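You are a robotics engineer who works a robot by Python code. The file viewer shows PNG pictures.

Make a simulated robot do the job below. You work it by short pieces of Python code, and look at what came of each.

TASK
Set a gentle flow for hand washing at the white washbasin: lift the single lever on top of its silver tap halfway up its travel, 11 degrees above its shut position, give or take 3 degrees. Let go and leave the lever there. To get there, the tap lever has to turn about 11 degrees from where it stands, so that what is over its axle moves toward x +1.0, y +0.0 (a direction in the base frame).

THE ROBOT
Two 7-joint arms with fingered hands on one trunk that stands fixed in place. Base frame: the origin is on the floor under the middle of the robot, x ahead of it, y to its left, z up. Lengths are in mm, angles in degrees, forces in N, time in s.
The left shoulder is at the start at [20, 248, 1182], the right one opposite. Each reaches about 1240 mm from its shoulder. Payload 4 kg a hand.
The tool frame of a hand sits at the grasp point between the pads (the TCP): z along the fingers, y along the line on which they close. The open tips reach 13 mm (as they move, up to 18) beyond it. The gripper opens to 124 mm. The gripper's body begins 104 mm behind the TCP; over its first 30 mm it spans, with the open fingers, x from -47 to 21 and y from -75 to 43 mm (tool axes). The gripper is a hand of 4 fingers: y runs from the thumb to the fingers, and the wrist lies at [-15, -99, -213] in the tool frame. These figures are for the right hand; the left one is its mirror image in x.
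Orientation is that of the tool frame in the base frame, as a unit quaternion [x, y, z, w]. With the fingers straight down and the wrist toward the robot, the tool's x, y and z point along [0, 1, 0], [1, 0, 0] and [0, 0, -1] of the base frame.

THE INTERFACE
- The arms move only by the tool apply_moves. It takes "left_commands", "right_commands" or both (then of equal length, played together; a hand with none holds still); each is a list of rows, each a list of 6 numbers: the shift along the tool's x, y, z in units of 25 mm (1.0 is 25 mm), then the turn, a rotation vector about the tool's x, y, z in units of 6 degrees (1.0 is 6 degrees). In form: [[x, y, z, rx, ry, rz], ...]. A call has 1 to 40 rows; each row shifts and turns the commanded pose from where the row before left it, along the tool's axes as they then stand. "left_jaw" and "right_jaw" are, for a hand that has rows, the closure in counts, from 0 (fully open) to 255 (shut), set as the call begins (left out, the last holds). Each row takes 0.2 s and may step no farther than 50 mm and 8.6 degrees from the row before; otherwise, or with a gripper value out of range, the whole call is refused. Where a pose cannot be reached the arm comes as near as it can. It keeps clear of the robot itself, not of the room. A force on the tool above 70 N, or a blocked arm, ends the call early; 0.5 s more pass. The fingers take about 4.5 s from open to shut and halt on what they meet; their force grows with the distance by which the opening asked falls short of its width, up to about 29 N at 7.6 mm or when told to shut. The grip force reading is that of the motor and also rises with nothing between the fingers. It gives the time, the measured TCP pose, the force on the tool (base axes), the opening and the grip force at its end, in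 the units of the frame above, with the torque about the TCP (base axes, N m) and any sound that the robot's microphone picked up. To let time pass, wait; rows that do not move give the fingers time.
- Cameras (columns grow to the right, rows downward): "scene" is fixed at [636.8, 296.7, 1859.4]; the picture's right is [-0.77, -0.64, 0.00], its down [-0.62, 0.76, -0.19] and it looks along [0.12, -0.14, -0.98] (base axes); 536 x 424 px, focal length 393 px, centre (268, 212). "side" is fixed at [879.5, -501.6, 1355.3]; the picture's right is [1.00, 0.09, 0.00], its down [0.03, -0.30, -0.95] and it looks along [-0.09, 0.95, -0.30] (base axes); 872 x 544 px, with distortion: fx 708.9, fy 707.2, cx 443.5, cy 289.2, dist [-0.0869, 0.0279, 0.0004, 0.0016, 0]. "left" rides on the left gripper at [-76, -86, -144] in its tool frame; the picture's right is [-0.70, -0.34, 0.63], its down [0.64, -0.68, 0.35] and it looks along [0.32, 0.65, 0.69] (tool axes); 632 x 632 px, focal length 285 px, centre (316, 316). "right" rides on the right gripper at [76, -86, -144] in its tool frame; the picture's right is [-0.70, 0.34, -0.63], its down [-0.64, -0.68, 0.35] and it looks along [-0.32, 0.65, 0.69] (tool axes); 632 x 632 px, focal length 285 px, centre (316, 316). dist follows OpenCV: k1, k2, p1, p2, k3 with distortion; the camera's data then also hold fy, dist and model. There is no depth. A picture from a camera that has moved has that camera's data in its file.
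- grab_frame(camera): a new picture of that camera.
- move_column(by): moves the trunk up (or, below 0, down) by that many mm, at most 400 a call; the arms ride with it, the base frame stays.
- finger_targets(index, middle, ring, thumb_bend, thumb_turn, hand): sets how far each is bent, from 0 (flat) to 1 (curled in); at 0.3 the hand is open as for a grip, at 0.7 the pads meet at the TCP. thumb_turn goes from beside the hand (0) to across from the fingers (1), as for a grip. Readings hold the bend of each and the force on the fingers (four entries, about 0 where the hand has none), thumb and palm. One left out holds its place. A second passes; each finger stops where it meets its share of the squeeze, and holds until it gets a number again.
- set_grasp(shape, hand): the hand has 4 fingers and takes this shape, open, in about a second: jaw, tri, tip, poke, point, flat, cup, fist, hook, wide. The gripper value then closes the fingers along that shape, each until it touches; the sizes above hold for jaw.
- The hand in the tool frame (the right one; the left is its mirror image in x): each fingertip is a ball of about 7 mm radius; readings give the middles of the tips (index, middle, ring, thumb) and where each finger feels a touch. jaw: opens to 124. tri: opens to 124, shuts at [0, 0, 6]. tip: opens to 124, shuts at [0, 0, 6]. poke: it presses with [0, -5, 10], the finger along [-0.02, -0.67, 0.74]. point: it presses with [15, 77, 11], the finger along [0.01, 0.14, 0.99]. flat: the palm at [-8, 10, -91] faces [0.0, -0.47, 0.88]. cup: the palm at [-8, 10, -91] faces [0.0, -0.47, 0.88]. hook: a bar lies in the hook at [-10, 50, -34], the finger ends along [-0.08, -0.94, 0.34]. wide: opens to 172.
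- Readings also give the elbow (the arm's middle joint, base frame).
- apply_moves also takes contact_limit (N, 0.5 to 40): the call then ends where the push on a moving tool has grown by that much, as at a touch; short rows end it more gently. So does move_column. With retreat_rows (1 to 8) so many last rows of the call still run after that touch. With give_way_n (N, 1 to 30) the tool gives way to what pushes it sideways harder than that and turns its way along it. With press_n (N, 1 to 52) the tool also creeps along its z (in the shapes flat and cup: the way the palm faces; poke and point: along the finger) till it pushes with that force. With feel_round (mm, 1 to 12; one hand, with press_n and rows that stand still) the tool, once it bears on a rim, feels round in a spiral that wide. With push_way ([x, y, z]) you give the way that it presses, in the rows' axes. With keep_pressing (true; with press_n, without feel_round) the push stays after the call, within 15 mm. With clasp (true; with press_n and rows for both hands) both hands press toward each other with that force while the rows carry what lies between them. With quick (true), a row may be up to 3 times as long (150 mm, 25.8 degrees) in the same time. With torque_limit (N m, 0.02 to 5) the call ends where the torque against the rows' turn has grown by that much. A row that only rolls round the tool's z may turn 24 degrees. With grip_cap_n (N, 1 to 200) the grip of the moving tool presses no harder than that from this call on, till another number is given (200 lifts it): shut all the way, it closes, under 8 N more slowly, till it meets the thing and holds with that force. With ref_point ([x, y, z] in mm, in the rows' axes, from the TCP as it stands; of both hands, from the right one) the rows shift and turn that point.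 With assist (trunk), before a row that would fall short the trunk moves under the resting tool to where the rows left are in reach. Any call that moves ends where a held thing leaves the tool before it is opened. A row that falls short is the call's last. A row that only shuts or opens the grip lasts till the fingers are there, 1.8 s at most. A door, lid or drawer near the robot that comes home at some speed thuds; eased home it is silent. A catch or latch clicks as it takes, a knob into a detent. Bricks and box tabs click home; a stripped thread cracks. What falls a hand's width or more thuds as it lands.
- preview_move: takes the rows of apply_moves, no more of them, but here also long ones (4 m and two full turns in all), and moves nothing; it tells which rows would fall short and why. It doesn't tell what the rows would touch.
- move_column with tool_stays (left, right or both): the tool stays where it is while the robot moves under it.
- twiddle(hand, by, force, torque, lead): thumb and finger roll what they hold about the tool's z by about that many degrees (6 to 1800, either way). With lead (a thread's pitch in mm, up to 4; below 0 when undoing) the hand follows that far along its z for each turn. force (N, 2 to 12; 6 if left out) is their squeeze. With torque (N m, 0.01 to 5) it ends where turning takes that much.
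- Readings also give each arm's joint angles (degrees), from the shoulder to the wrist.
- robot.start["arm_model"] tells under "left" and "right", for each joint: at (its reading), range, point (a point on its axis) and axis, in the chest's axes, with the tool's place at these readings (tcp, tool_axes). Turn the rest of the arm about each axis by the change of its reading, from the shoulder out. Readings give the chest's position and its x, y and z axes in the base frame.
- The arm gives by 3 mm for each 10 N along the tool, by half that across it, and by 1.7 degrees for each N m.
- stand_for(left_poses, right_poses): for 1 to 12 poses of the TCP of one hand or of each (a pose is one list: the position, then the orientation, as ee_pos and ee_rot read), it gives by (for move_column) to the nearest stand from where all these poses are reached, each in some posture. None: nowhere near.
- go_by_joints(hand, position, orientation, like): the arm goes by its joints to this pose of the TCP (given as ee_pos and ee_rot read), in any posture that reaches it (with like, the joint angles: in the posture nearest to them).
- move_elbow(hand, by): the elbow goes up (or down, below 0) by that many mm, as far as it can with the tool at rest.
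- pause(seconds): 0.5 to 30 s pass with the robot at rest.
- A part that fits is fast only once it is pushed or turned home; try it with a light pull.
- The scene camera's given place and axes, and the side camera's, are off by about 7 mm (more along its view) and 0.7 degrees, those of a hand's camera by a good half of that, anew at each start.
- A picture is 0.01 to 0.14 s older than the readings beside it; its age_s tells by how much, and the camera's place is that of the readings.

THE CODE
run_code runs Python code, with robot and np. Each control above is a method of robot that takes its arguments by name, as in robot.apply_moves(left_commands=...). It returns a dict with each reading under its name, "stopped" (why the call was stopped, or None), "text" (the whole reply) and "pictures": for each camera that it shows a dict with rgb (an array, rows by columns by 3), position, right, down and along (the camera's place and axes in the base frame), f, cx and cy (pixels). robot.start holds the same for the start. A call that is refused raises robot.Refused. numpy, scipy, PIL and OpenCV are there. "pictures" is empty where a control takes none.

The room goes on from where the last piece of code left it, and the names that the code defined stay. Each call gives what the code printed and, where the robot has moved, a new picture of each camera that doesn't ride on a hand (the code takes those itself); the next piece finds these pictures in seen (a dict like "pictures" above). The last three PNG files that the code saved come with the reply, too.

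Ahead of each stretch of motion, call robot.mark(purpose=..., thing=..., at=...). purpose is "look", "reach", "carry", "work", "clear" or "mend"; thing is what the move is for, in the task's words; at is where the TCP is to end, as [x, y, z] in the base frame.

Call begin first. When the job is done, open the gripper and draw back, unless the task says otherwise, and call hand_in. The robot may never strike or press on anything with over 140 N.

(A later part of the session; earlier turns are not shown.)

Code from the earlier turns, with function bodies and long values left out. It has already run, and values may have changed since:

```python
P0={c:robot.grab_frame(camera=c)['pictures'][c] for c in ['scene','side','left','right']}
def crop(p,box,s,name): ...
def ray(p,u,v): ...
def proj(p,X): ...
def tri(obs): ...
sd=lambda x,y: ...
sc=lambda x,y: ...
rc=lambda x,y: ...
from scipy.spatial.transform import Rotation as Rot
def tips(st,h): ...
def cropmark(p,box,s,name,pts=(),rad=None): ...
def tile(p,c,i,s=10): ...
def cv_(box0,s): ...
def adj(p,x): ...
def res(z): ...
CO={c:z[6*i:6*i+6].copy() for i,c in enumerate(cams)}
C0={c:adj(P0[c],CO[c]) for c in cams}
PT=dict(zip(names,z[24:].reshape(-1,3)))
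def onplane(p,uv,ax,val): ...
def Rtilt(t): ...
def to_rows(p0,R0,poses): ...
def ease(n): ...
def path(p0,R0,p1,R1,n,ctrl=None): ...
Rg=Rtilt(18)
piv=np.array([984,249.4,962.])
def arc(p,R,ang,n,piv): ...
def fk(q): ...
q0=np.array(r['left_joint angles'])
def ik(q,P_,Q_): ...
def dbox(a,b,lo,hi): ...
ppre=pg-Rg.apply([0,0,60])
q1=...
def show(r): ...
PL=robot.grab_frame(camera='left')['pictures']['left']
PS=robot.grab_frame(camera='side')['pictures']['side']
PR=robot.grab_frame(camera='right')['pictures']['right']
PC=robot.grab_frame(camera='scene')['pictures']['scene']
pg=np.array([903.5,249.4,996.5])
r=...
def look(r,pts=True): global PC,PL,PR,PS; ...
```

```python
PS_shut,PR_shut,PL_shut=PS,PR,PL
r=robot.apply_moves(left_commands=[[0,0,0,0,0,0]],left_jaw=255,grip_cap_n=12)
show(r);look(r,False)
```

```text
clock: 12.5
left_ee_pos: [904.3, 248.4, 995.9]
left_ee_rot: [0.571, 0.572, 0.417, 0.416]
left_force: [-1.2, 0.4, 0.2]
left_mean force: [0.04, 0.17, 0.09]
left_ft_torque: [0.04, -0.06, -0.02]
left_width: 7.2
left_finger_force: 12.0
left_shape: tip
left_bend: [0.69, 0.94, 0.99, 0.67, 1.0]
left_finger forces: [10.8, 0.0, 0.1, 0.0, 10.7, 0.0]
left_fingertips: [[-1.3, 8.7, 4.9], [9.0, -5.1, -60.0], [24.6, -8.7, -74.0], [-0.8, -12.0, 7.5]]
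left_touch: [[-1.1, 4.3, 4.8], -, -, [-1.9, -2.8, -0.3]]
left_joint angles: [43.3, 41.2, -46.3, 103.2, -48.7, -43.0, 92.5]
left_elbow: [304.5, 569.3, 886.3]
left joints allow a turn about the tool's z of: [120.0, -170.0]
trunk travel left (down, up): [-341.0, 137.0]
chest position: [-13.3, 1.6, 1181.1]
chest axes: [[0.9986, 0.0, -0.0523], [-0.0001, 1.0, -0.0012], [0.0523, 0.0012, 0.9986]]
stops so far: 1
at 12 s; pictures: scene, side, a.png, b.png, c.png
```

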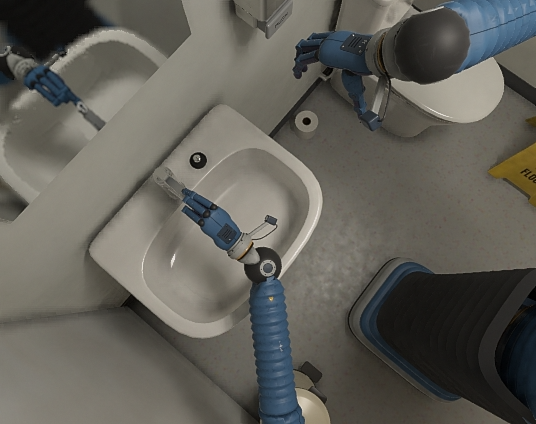

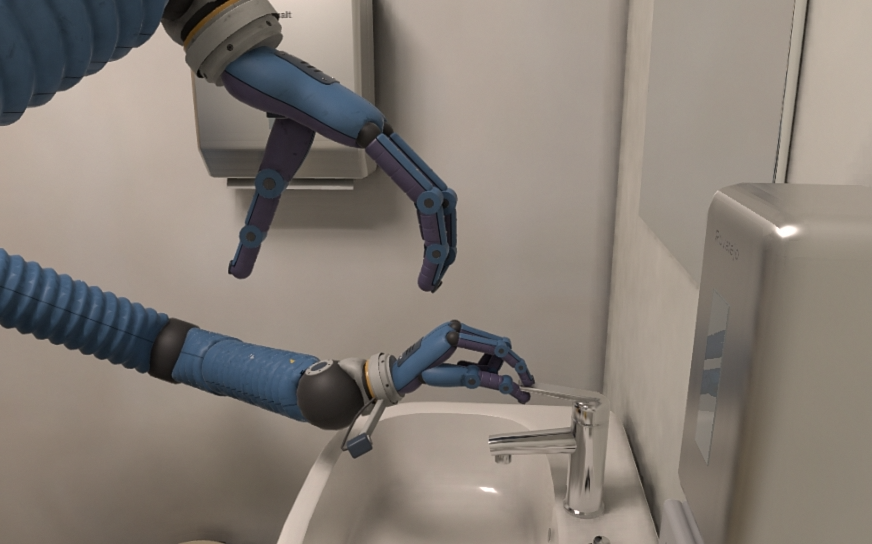

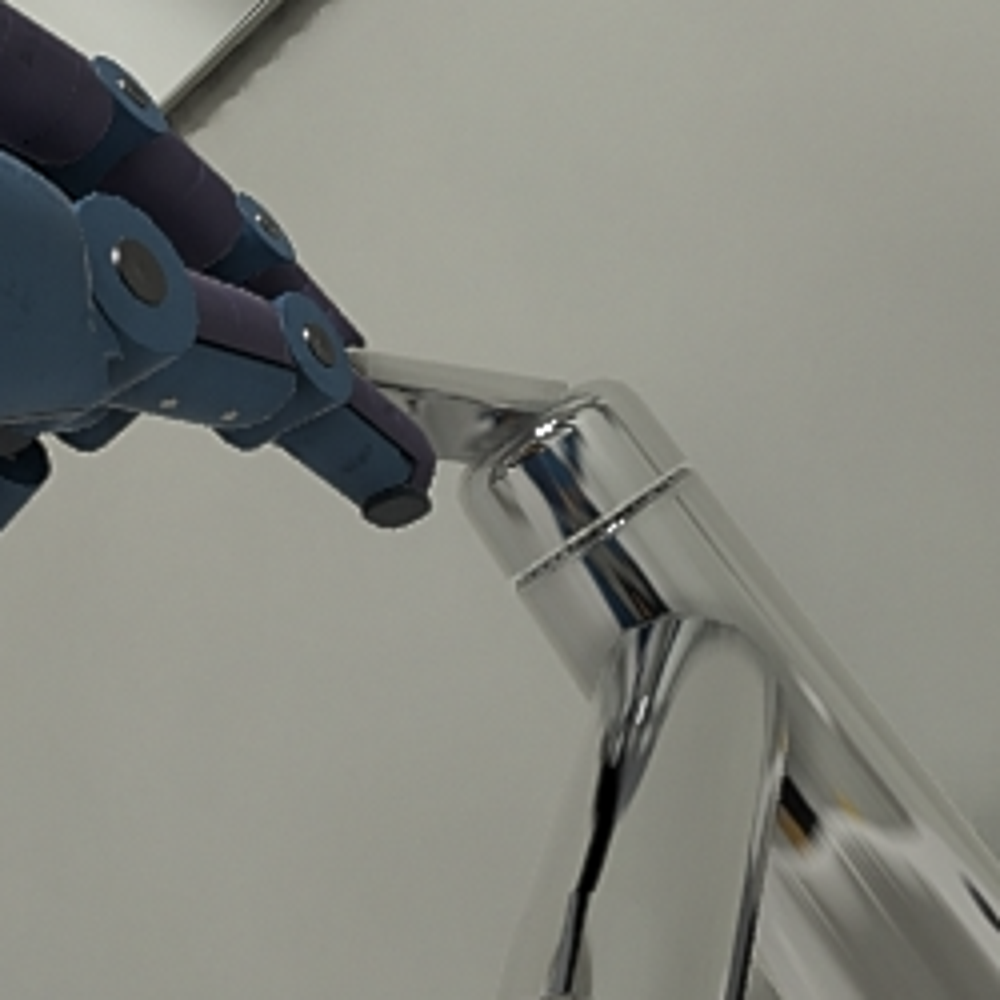

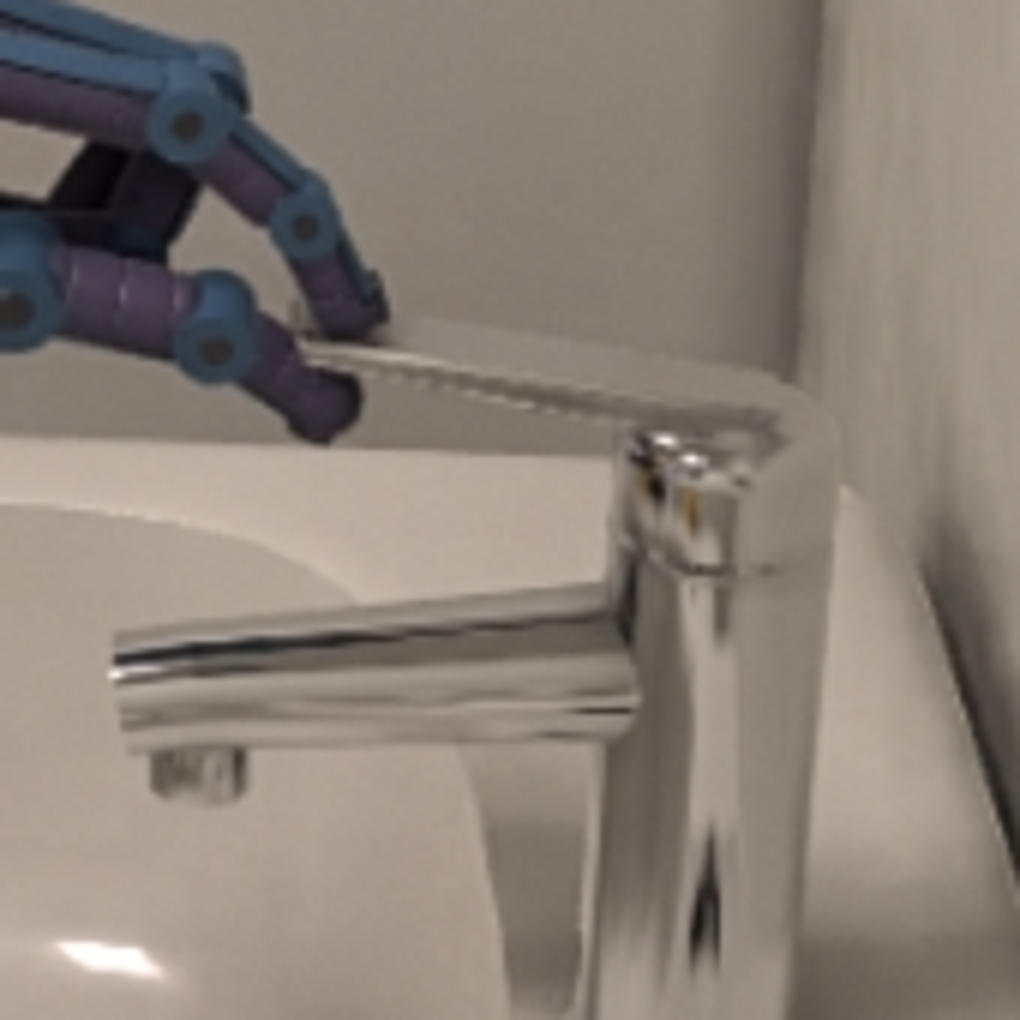

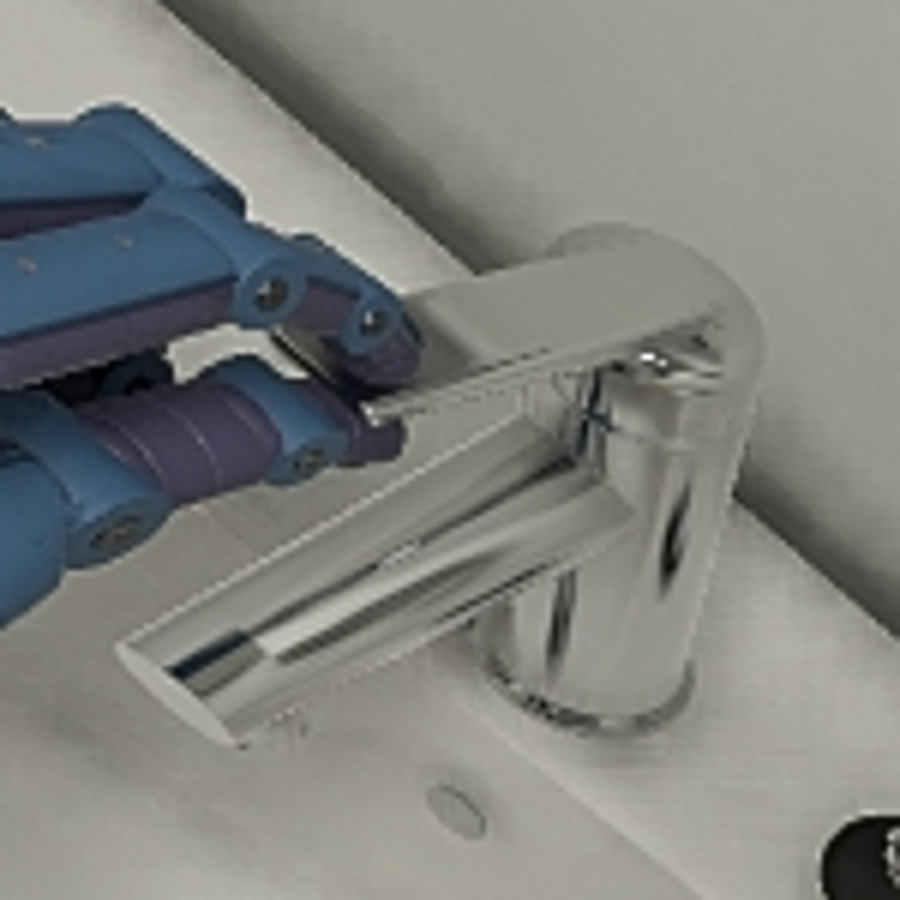

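```python
A=arc(pg,Rg,11,8,piv)
robot.mark(purpose='work',thing='tap lever',at=[float(v) for v in A[-1][0]])
r=robot.apply_moves(left_commands=to_rows(pg,Rg,A),contact_limit=25)
show(r);look(r,False)
```

```text
clock: 14.4
left_ee_pos: [910.6, 248.1, 1011.9]
left_ee_rot: [0.61, 0.607, 0.36, 0.36]
left_force: [-3.1, 2.0, 1.9]
left_ft_torque: [0.0, -0.06, 0.01]
left_width: 7.7
left_finger_force: 11.7
left_shape: tip
left_bend: [0.69, 0.97, 1.0, 0.67, 1.0]
left_finger forces: [12.0, 0.0, 0.1, 0.0, 12.0, 0.1]
left_fingertips: [[-0.6, 7.9, 5.1], [7.2, -5.9, -63.7], [24.1, -6.4, -79.9], [-0.8, -12.0, 7.5]]
left_touch: [[-0.6, 3.8, 5.6], -, -, [-1.1, -2.8, -2.1]]
left_joint angles: [50.4, 43.6, -50.1, 104.8, -25.6, -46.4, 78.7]
left_elbow: [329.1, 586.6, 933.1]
left joints allow a turn about the tool's z of: [110.0, -190.0]
trunk travel left (down, up): [-341.0, 137.0]
chest position: [-13.8, 1.6, 1181.1]
chest axes: [[0.9986, 0.0, -0.052], [-0.0001, 1.0, -0.0013], [0.052, 0.0013, 0.9986]]
stops so far: 1
at 15 s; pictures: scene, side, a.png, b.png, c.png
```

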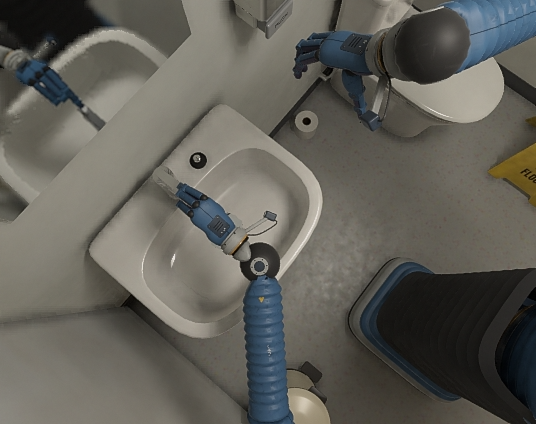

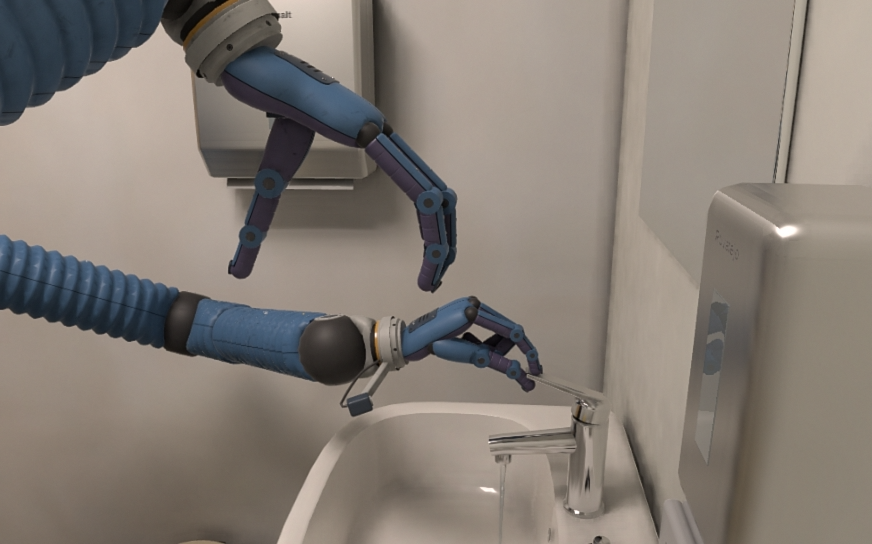

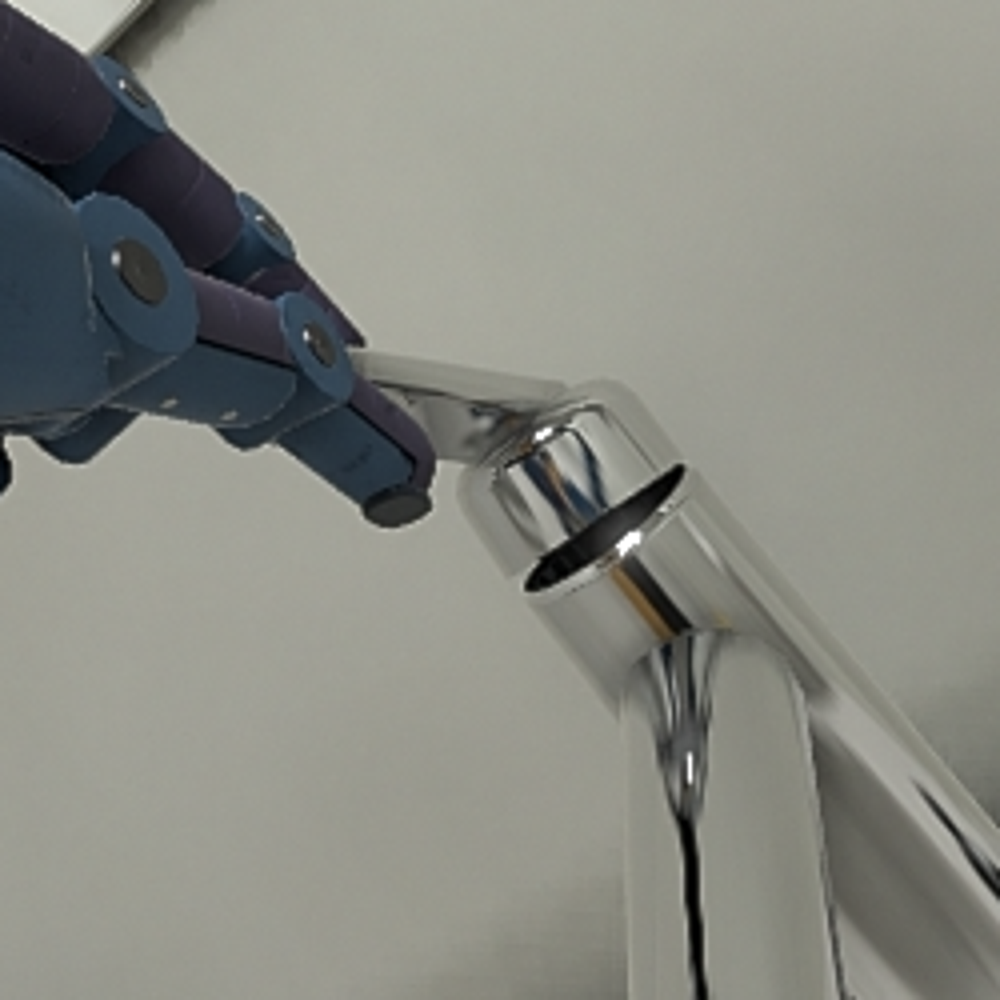

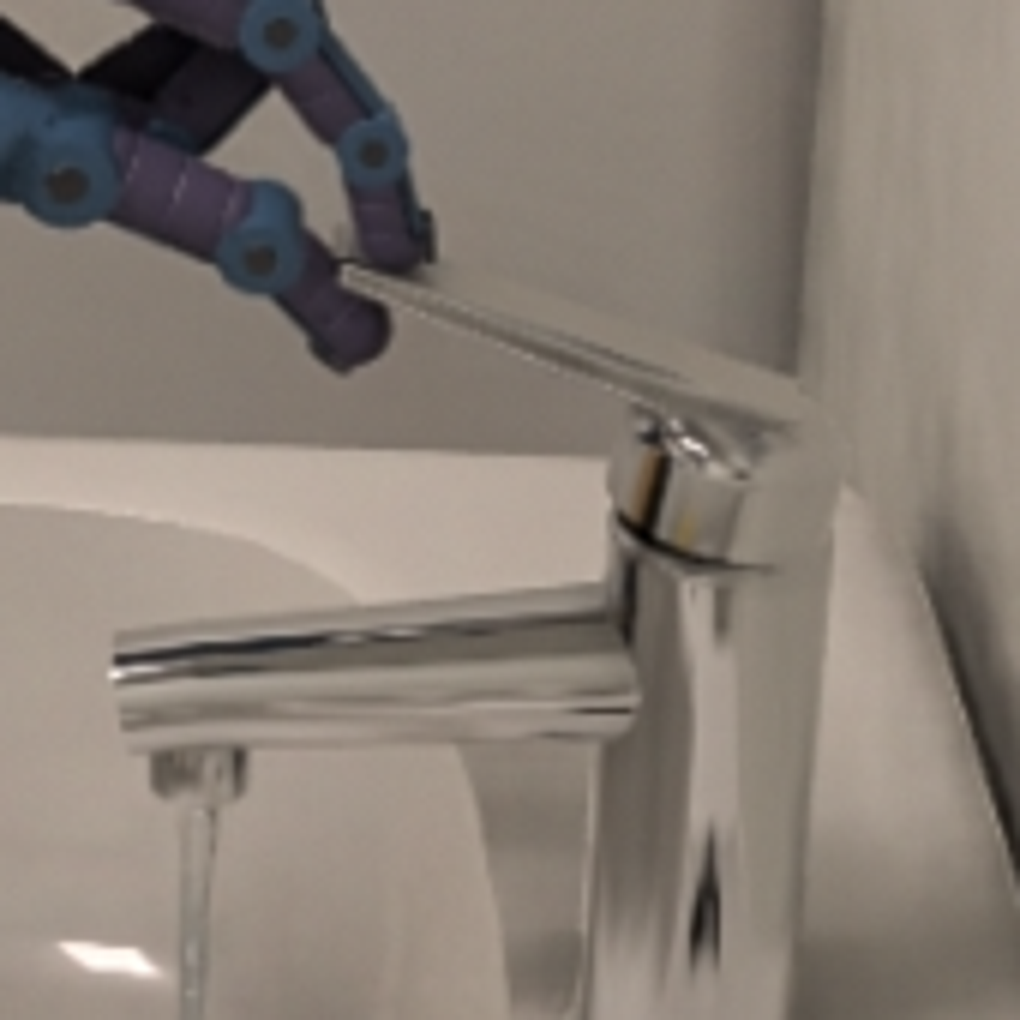

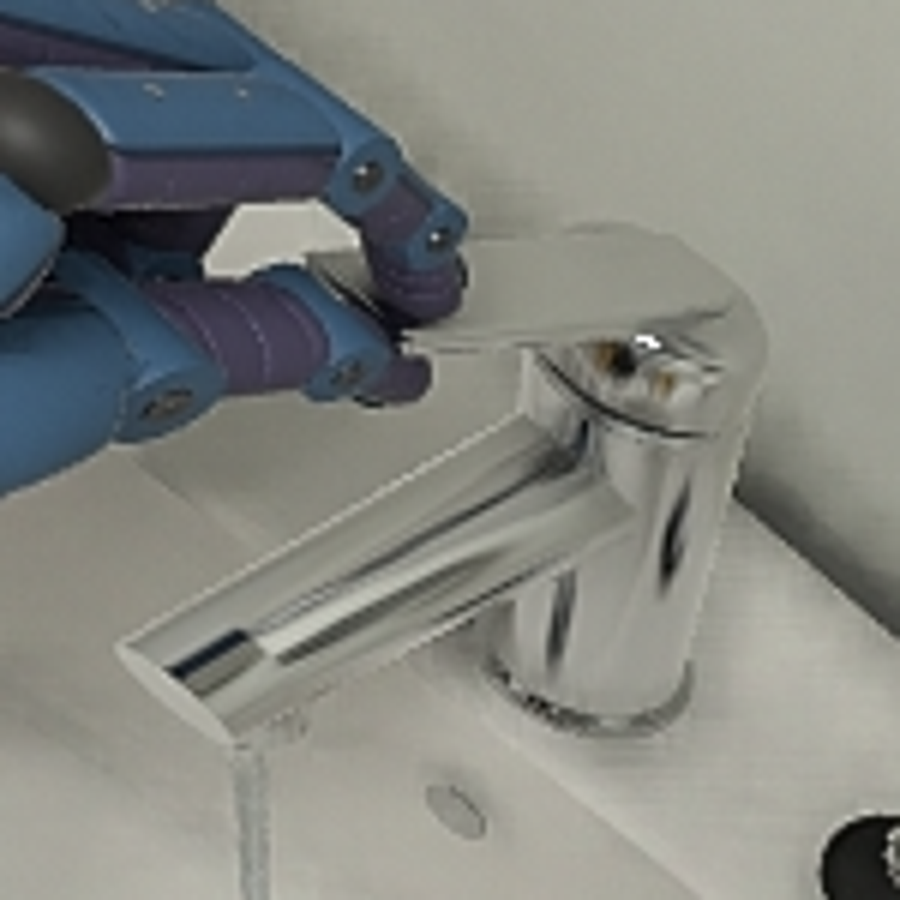

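```python
g=cv_((470,330),6)
def slope(a,b,ya=237,yb=238):
    A_=onplane(C0['side'],g(*a),1,ya);B_=onplane(C0['side'],g(*b),1,yb)
    return np.degrees(np.arctan2(A_[2]-B_[2],B_[0]-A_[0])),np.degrees(np.arctan2(A_[2]-piv[2],piv[0]-A_[0]))
da=np.array(slope((343,282),(630,400)))-slope((303,358),(610,421));print('turn by edge, by tip',da)
if abs(da.mean()-11)<1.3:
    p1,R1=A[-1];pe=np.array([795,249.4,1045.])
    robot.mark(purpose='clear',thing='tap lever',at=[float(v) for v in pe])
    r=robot.apply_moves(left_commands=[[0]*6],left_jaw=195)
    print(r['left_width'],r['left_finger forces'],r['stopped'])
    if r['left_width']>20 and max(r['left_finger forces'])<1:
        r=robot.apply_moves(left_commands=to_rows(p1,R1,path(p1,R1,pe,R1,10,ctrl=p1-R1.apply([0,0,55]))),left_jaw=0)
show(r);look(r,False)
```

```text
turn by edge, by tip [11.58746382 11.11711377]
28.7 [0.0, 0.1, 0.0, 0.0, 0.1, 0.0] None
clock: 20.1
left_ee_pos: [795.4, 248.5, 1043.7]
left_ee_rot: [0.611, 0.607, 0.359, 0.361]
left_force: [-0.7, 0.5, -0.3]
left_ft_torque: [0.0, -0.02, -0.05]
left_width: 124.2
left_finger_force: 0.0
left_shape: tip
left_bend: [0.3, 0.93, 0.95, 0.25, 0.98]
left_finger forces: [0.0, 0.0, 0.1, 0.1, 0.0, 0.1]
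left_fingertips: [[0.3, 69.3, 5.9], [9.5, -6.8, -56.4], [24.0, -10.3, -66.6], [-0.1, -69.0, 0.9]]
left_joint angles: [46.4, 51.4, -48.5, 122.2, -22.0, -56.3, 76.6]
left_elbow: [275.0, 639.2, 948.3]
left joints allow a turn about the tool's z of: [100.0, -140.0]
trunk travel left (down, up): [-340.0, 138.0]
chest position: [-13.8, 1.8, 1181.7]
chest axes: [[0.9987, -0.0001, -0.0516], [0.0, 1.0, -0.0014], [0.0516, 0.0014, 0.9987]]
stops so far: 1
at 21 s; pictures: scene, side, a.png, b.png, c.png
```

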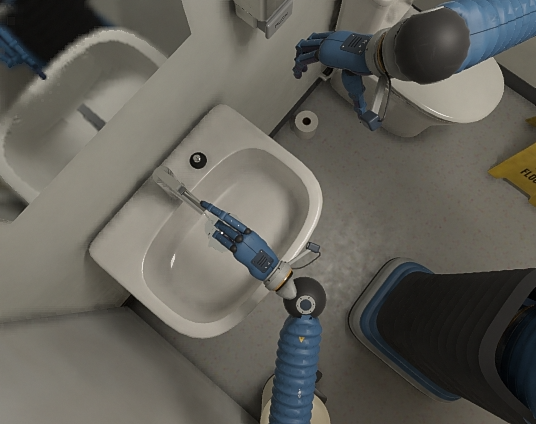

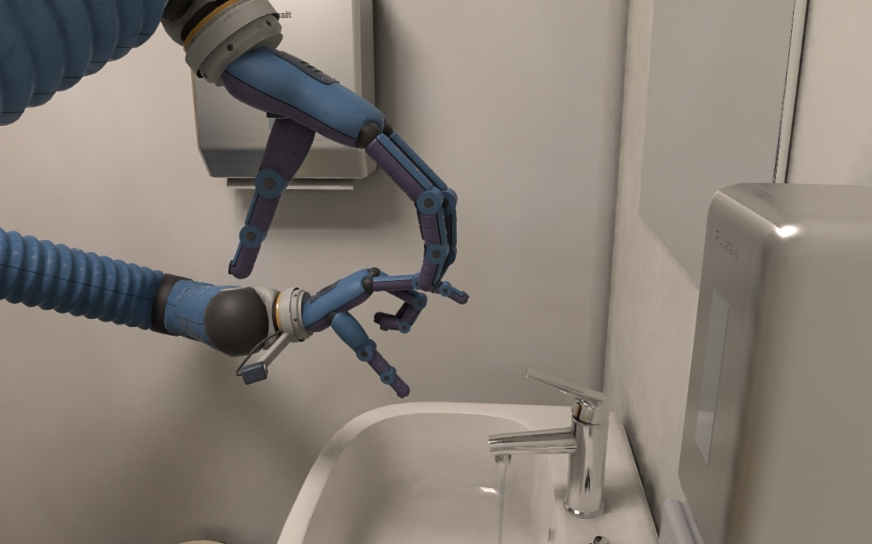

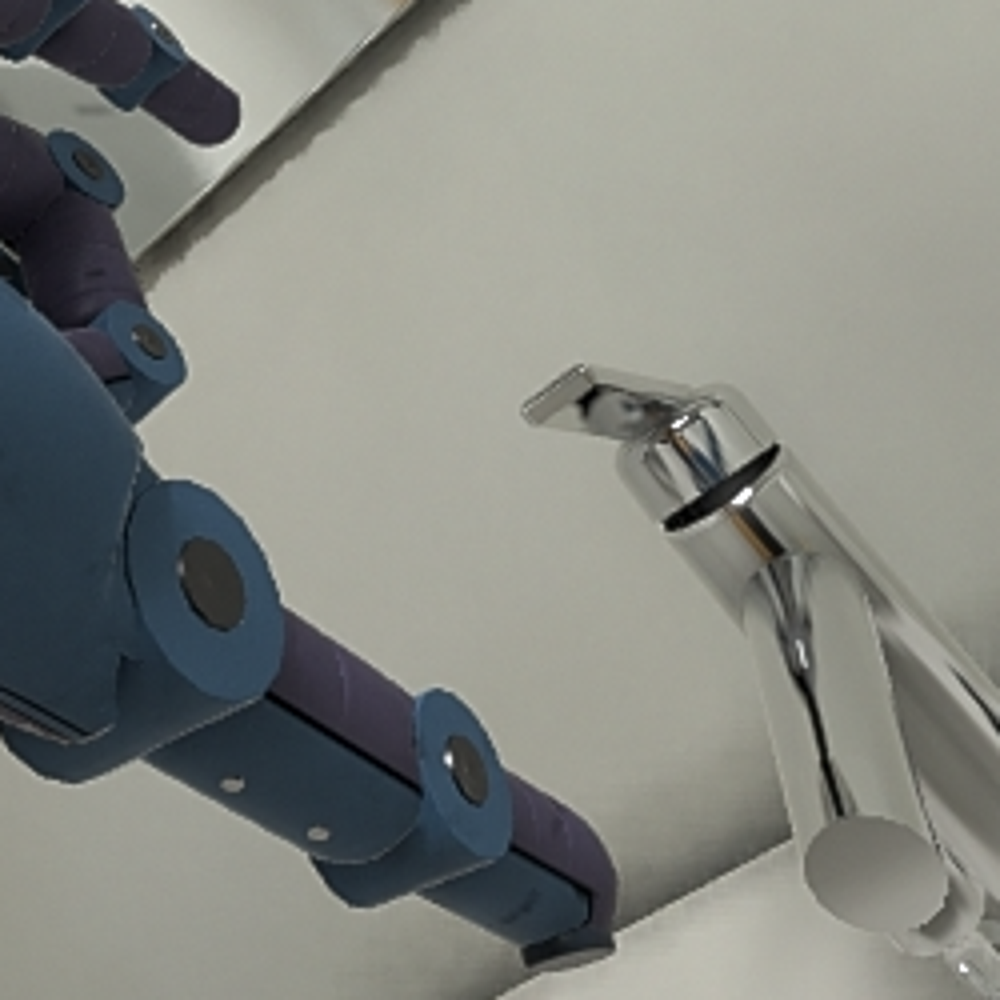

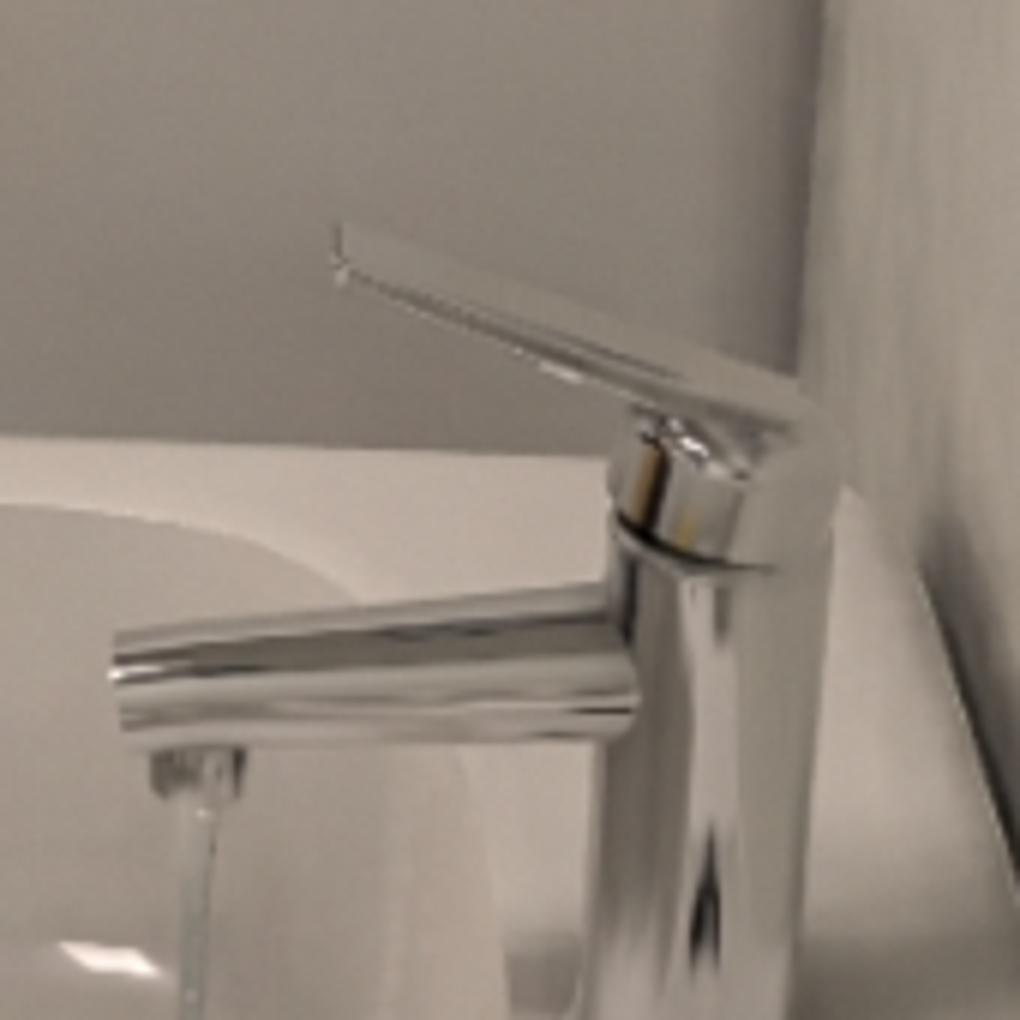

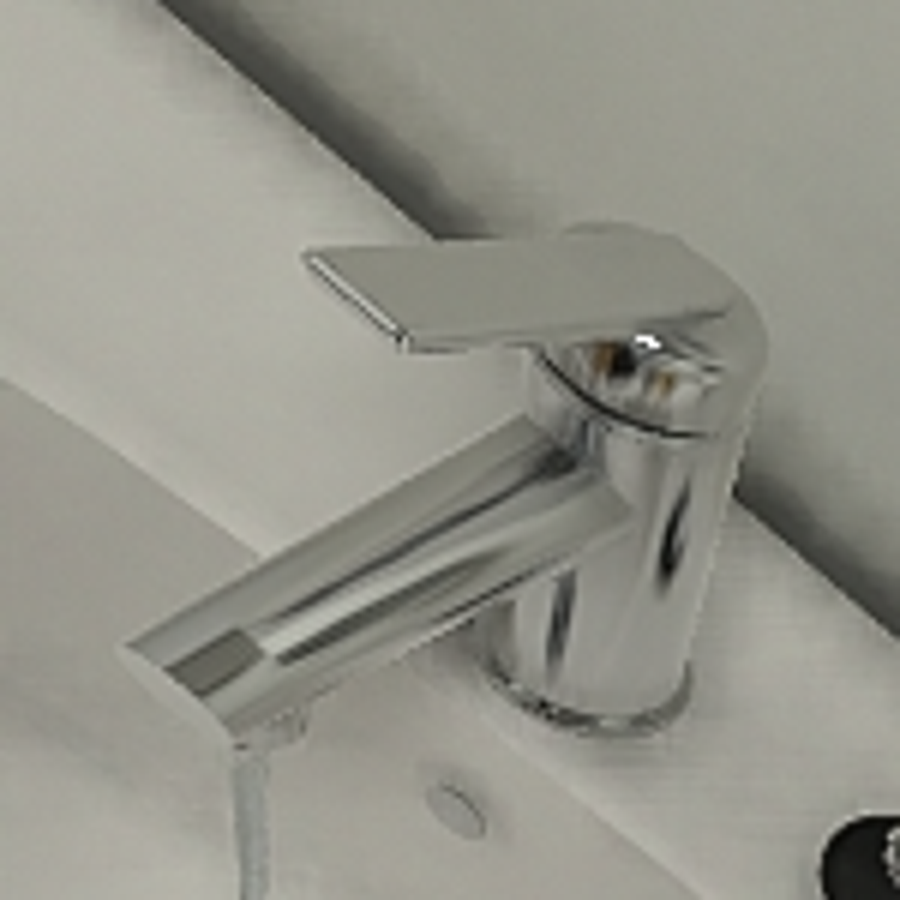

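Request:
hand_in()

```text
Handed in.
```

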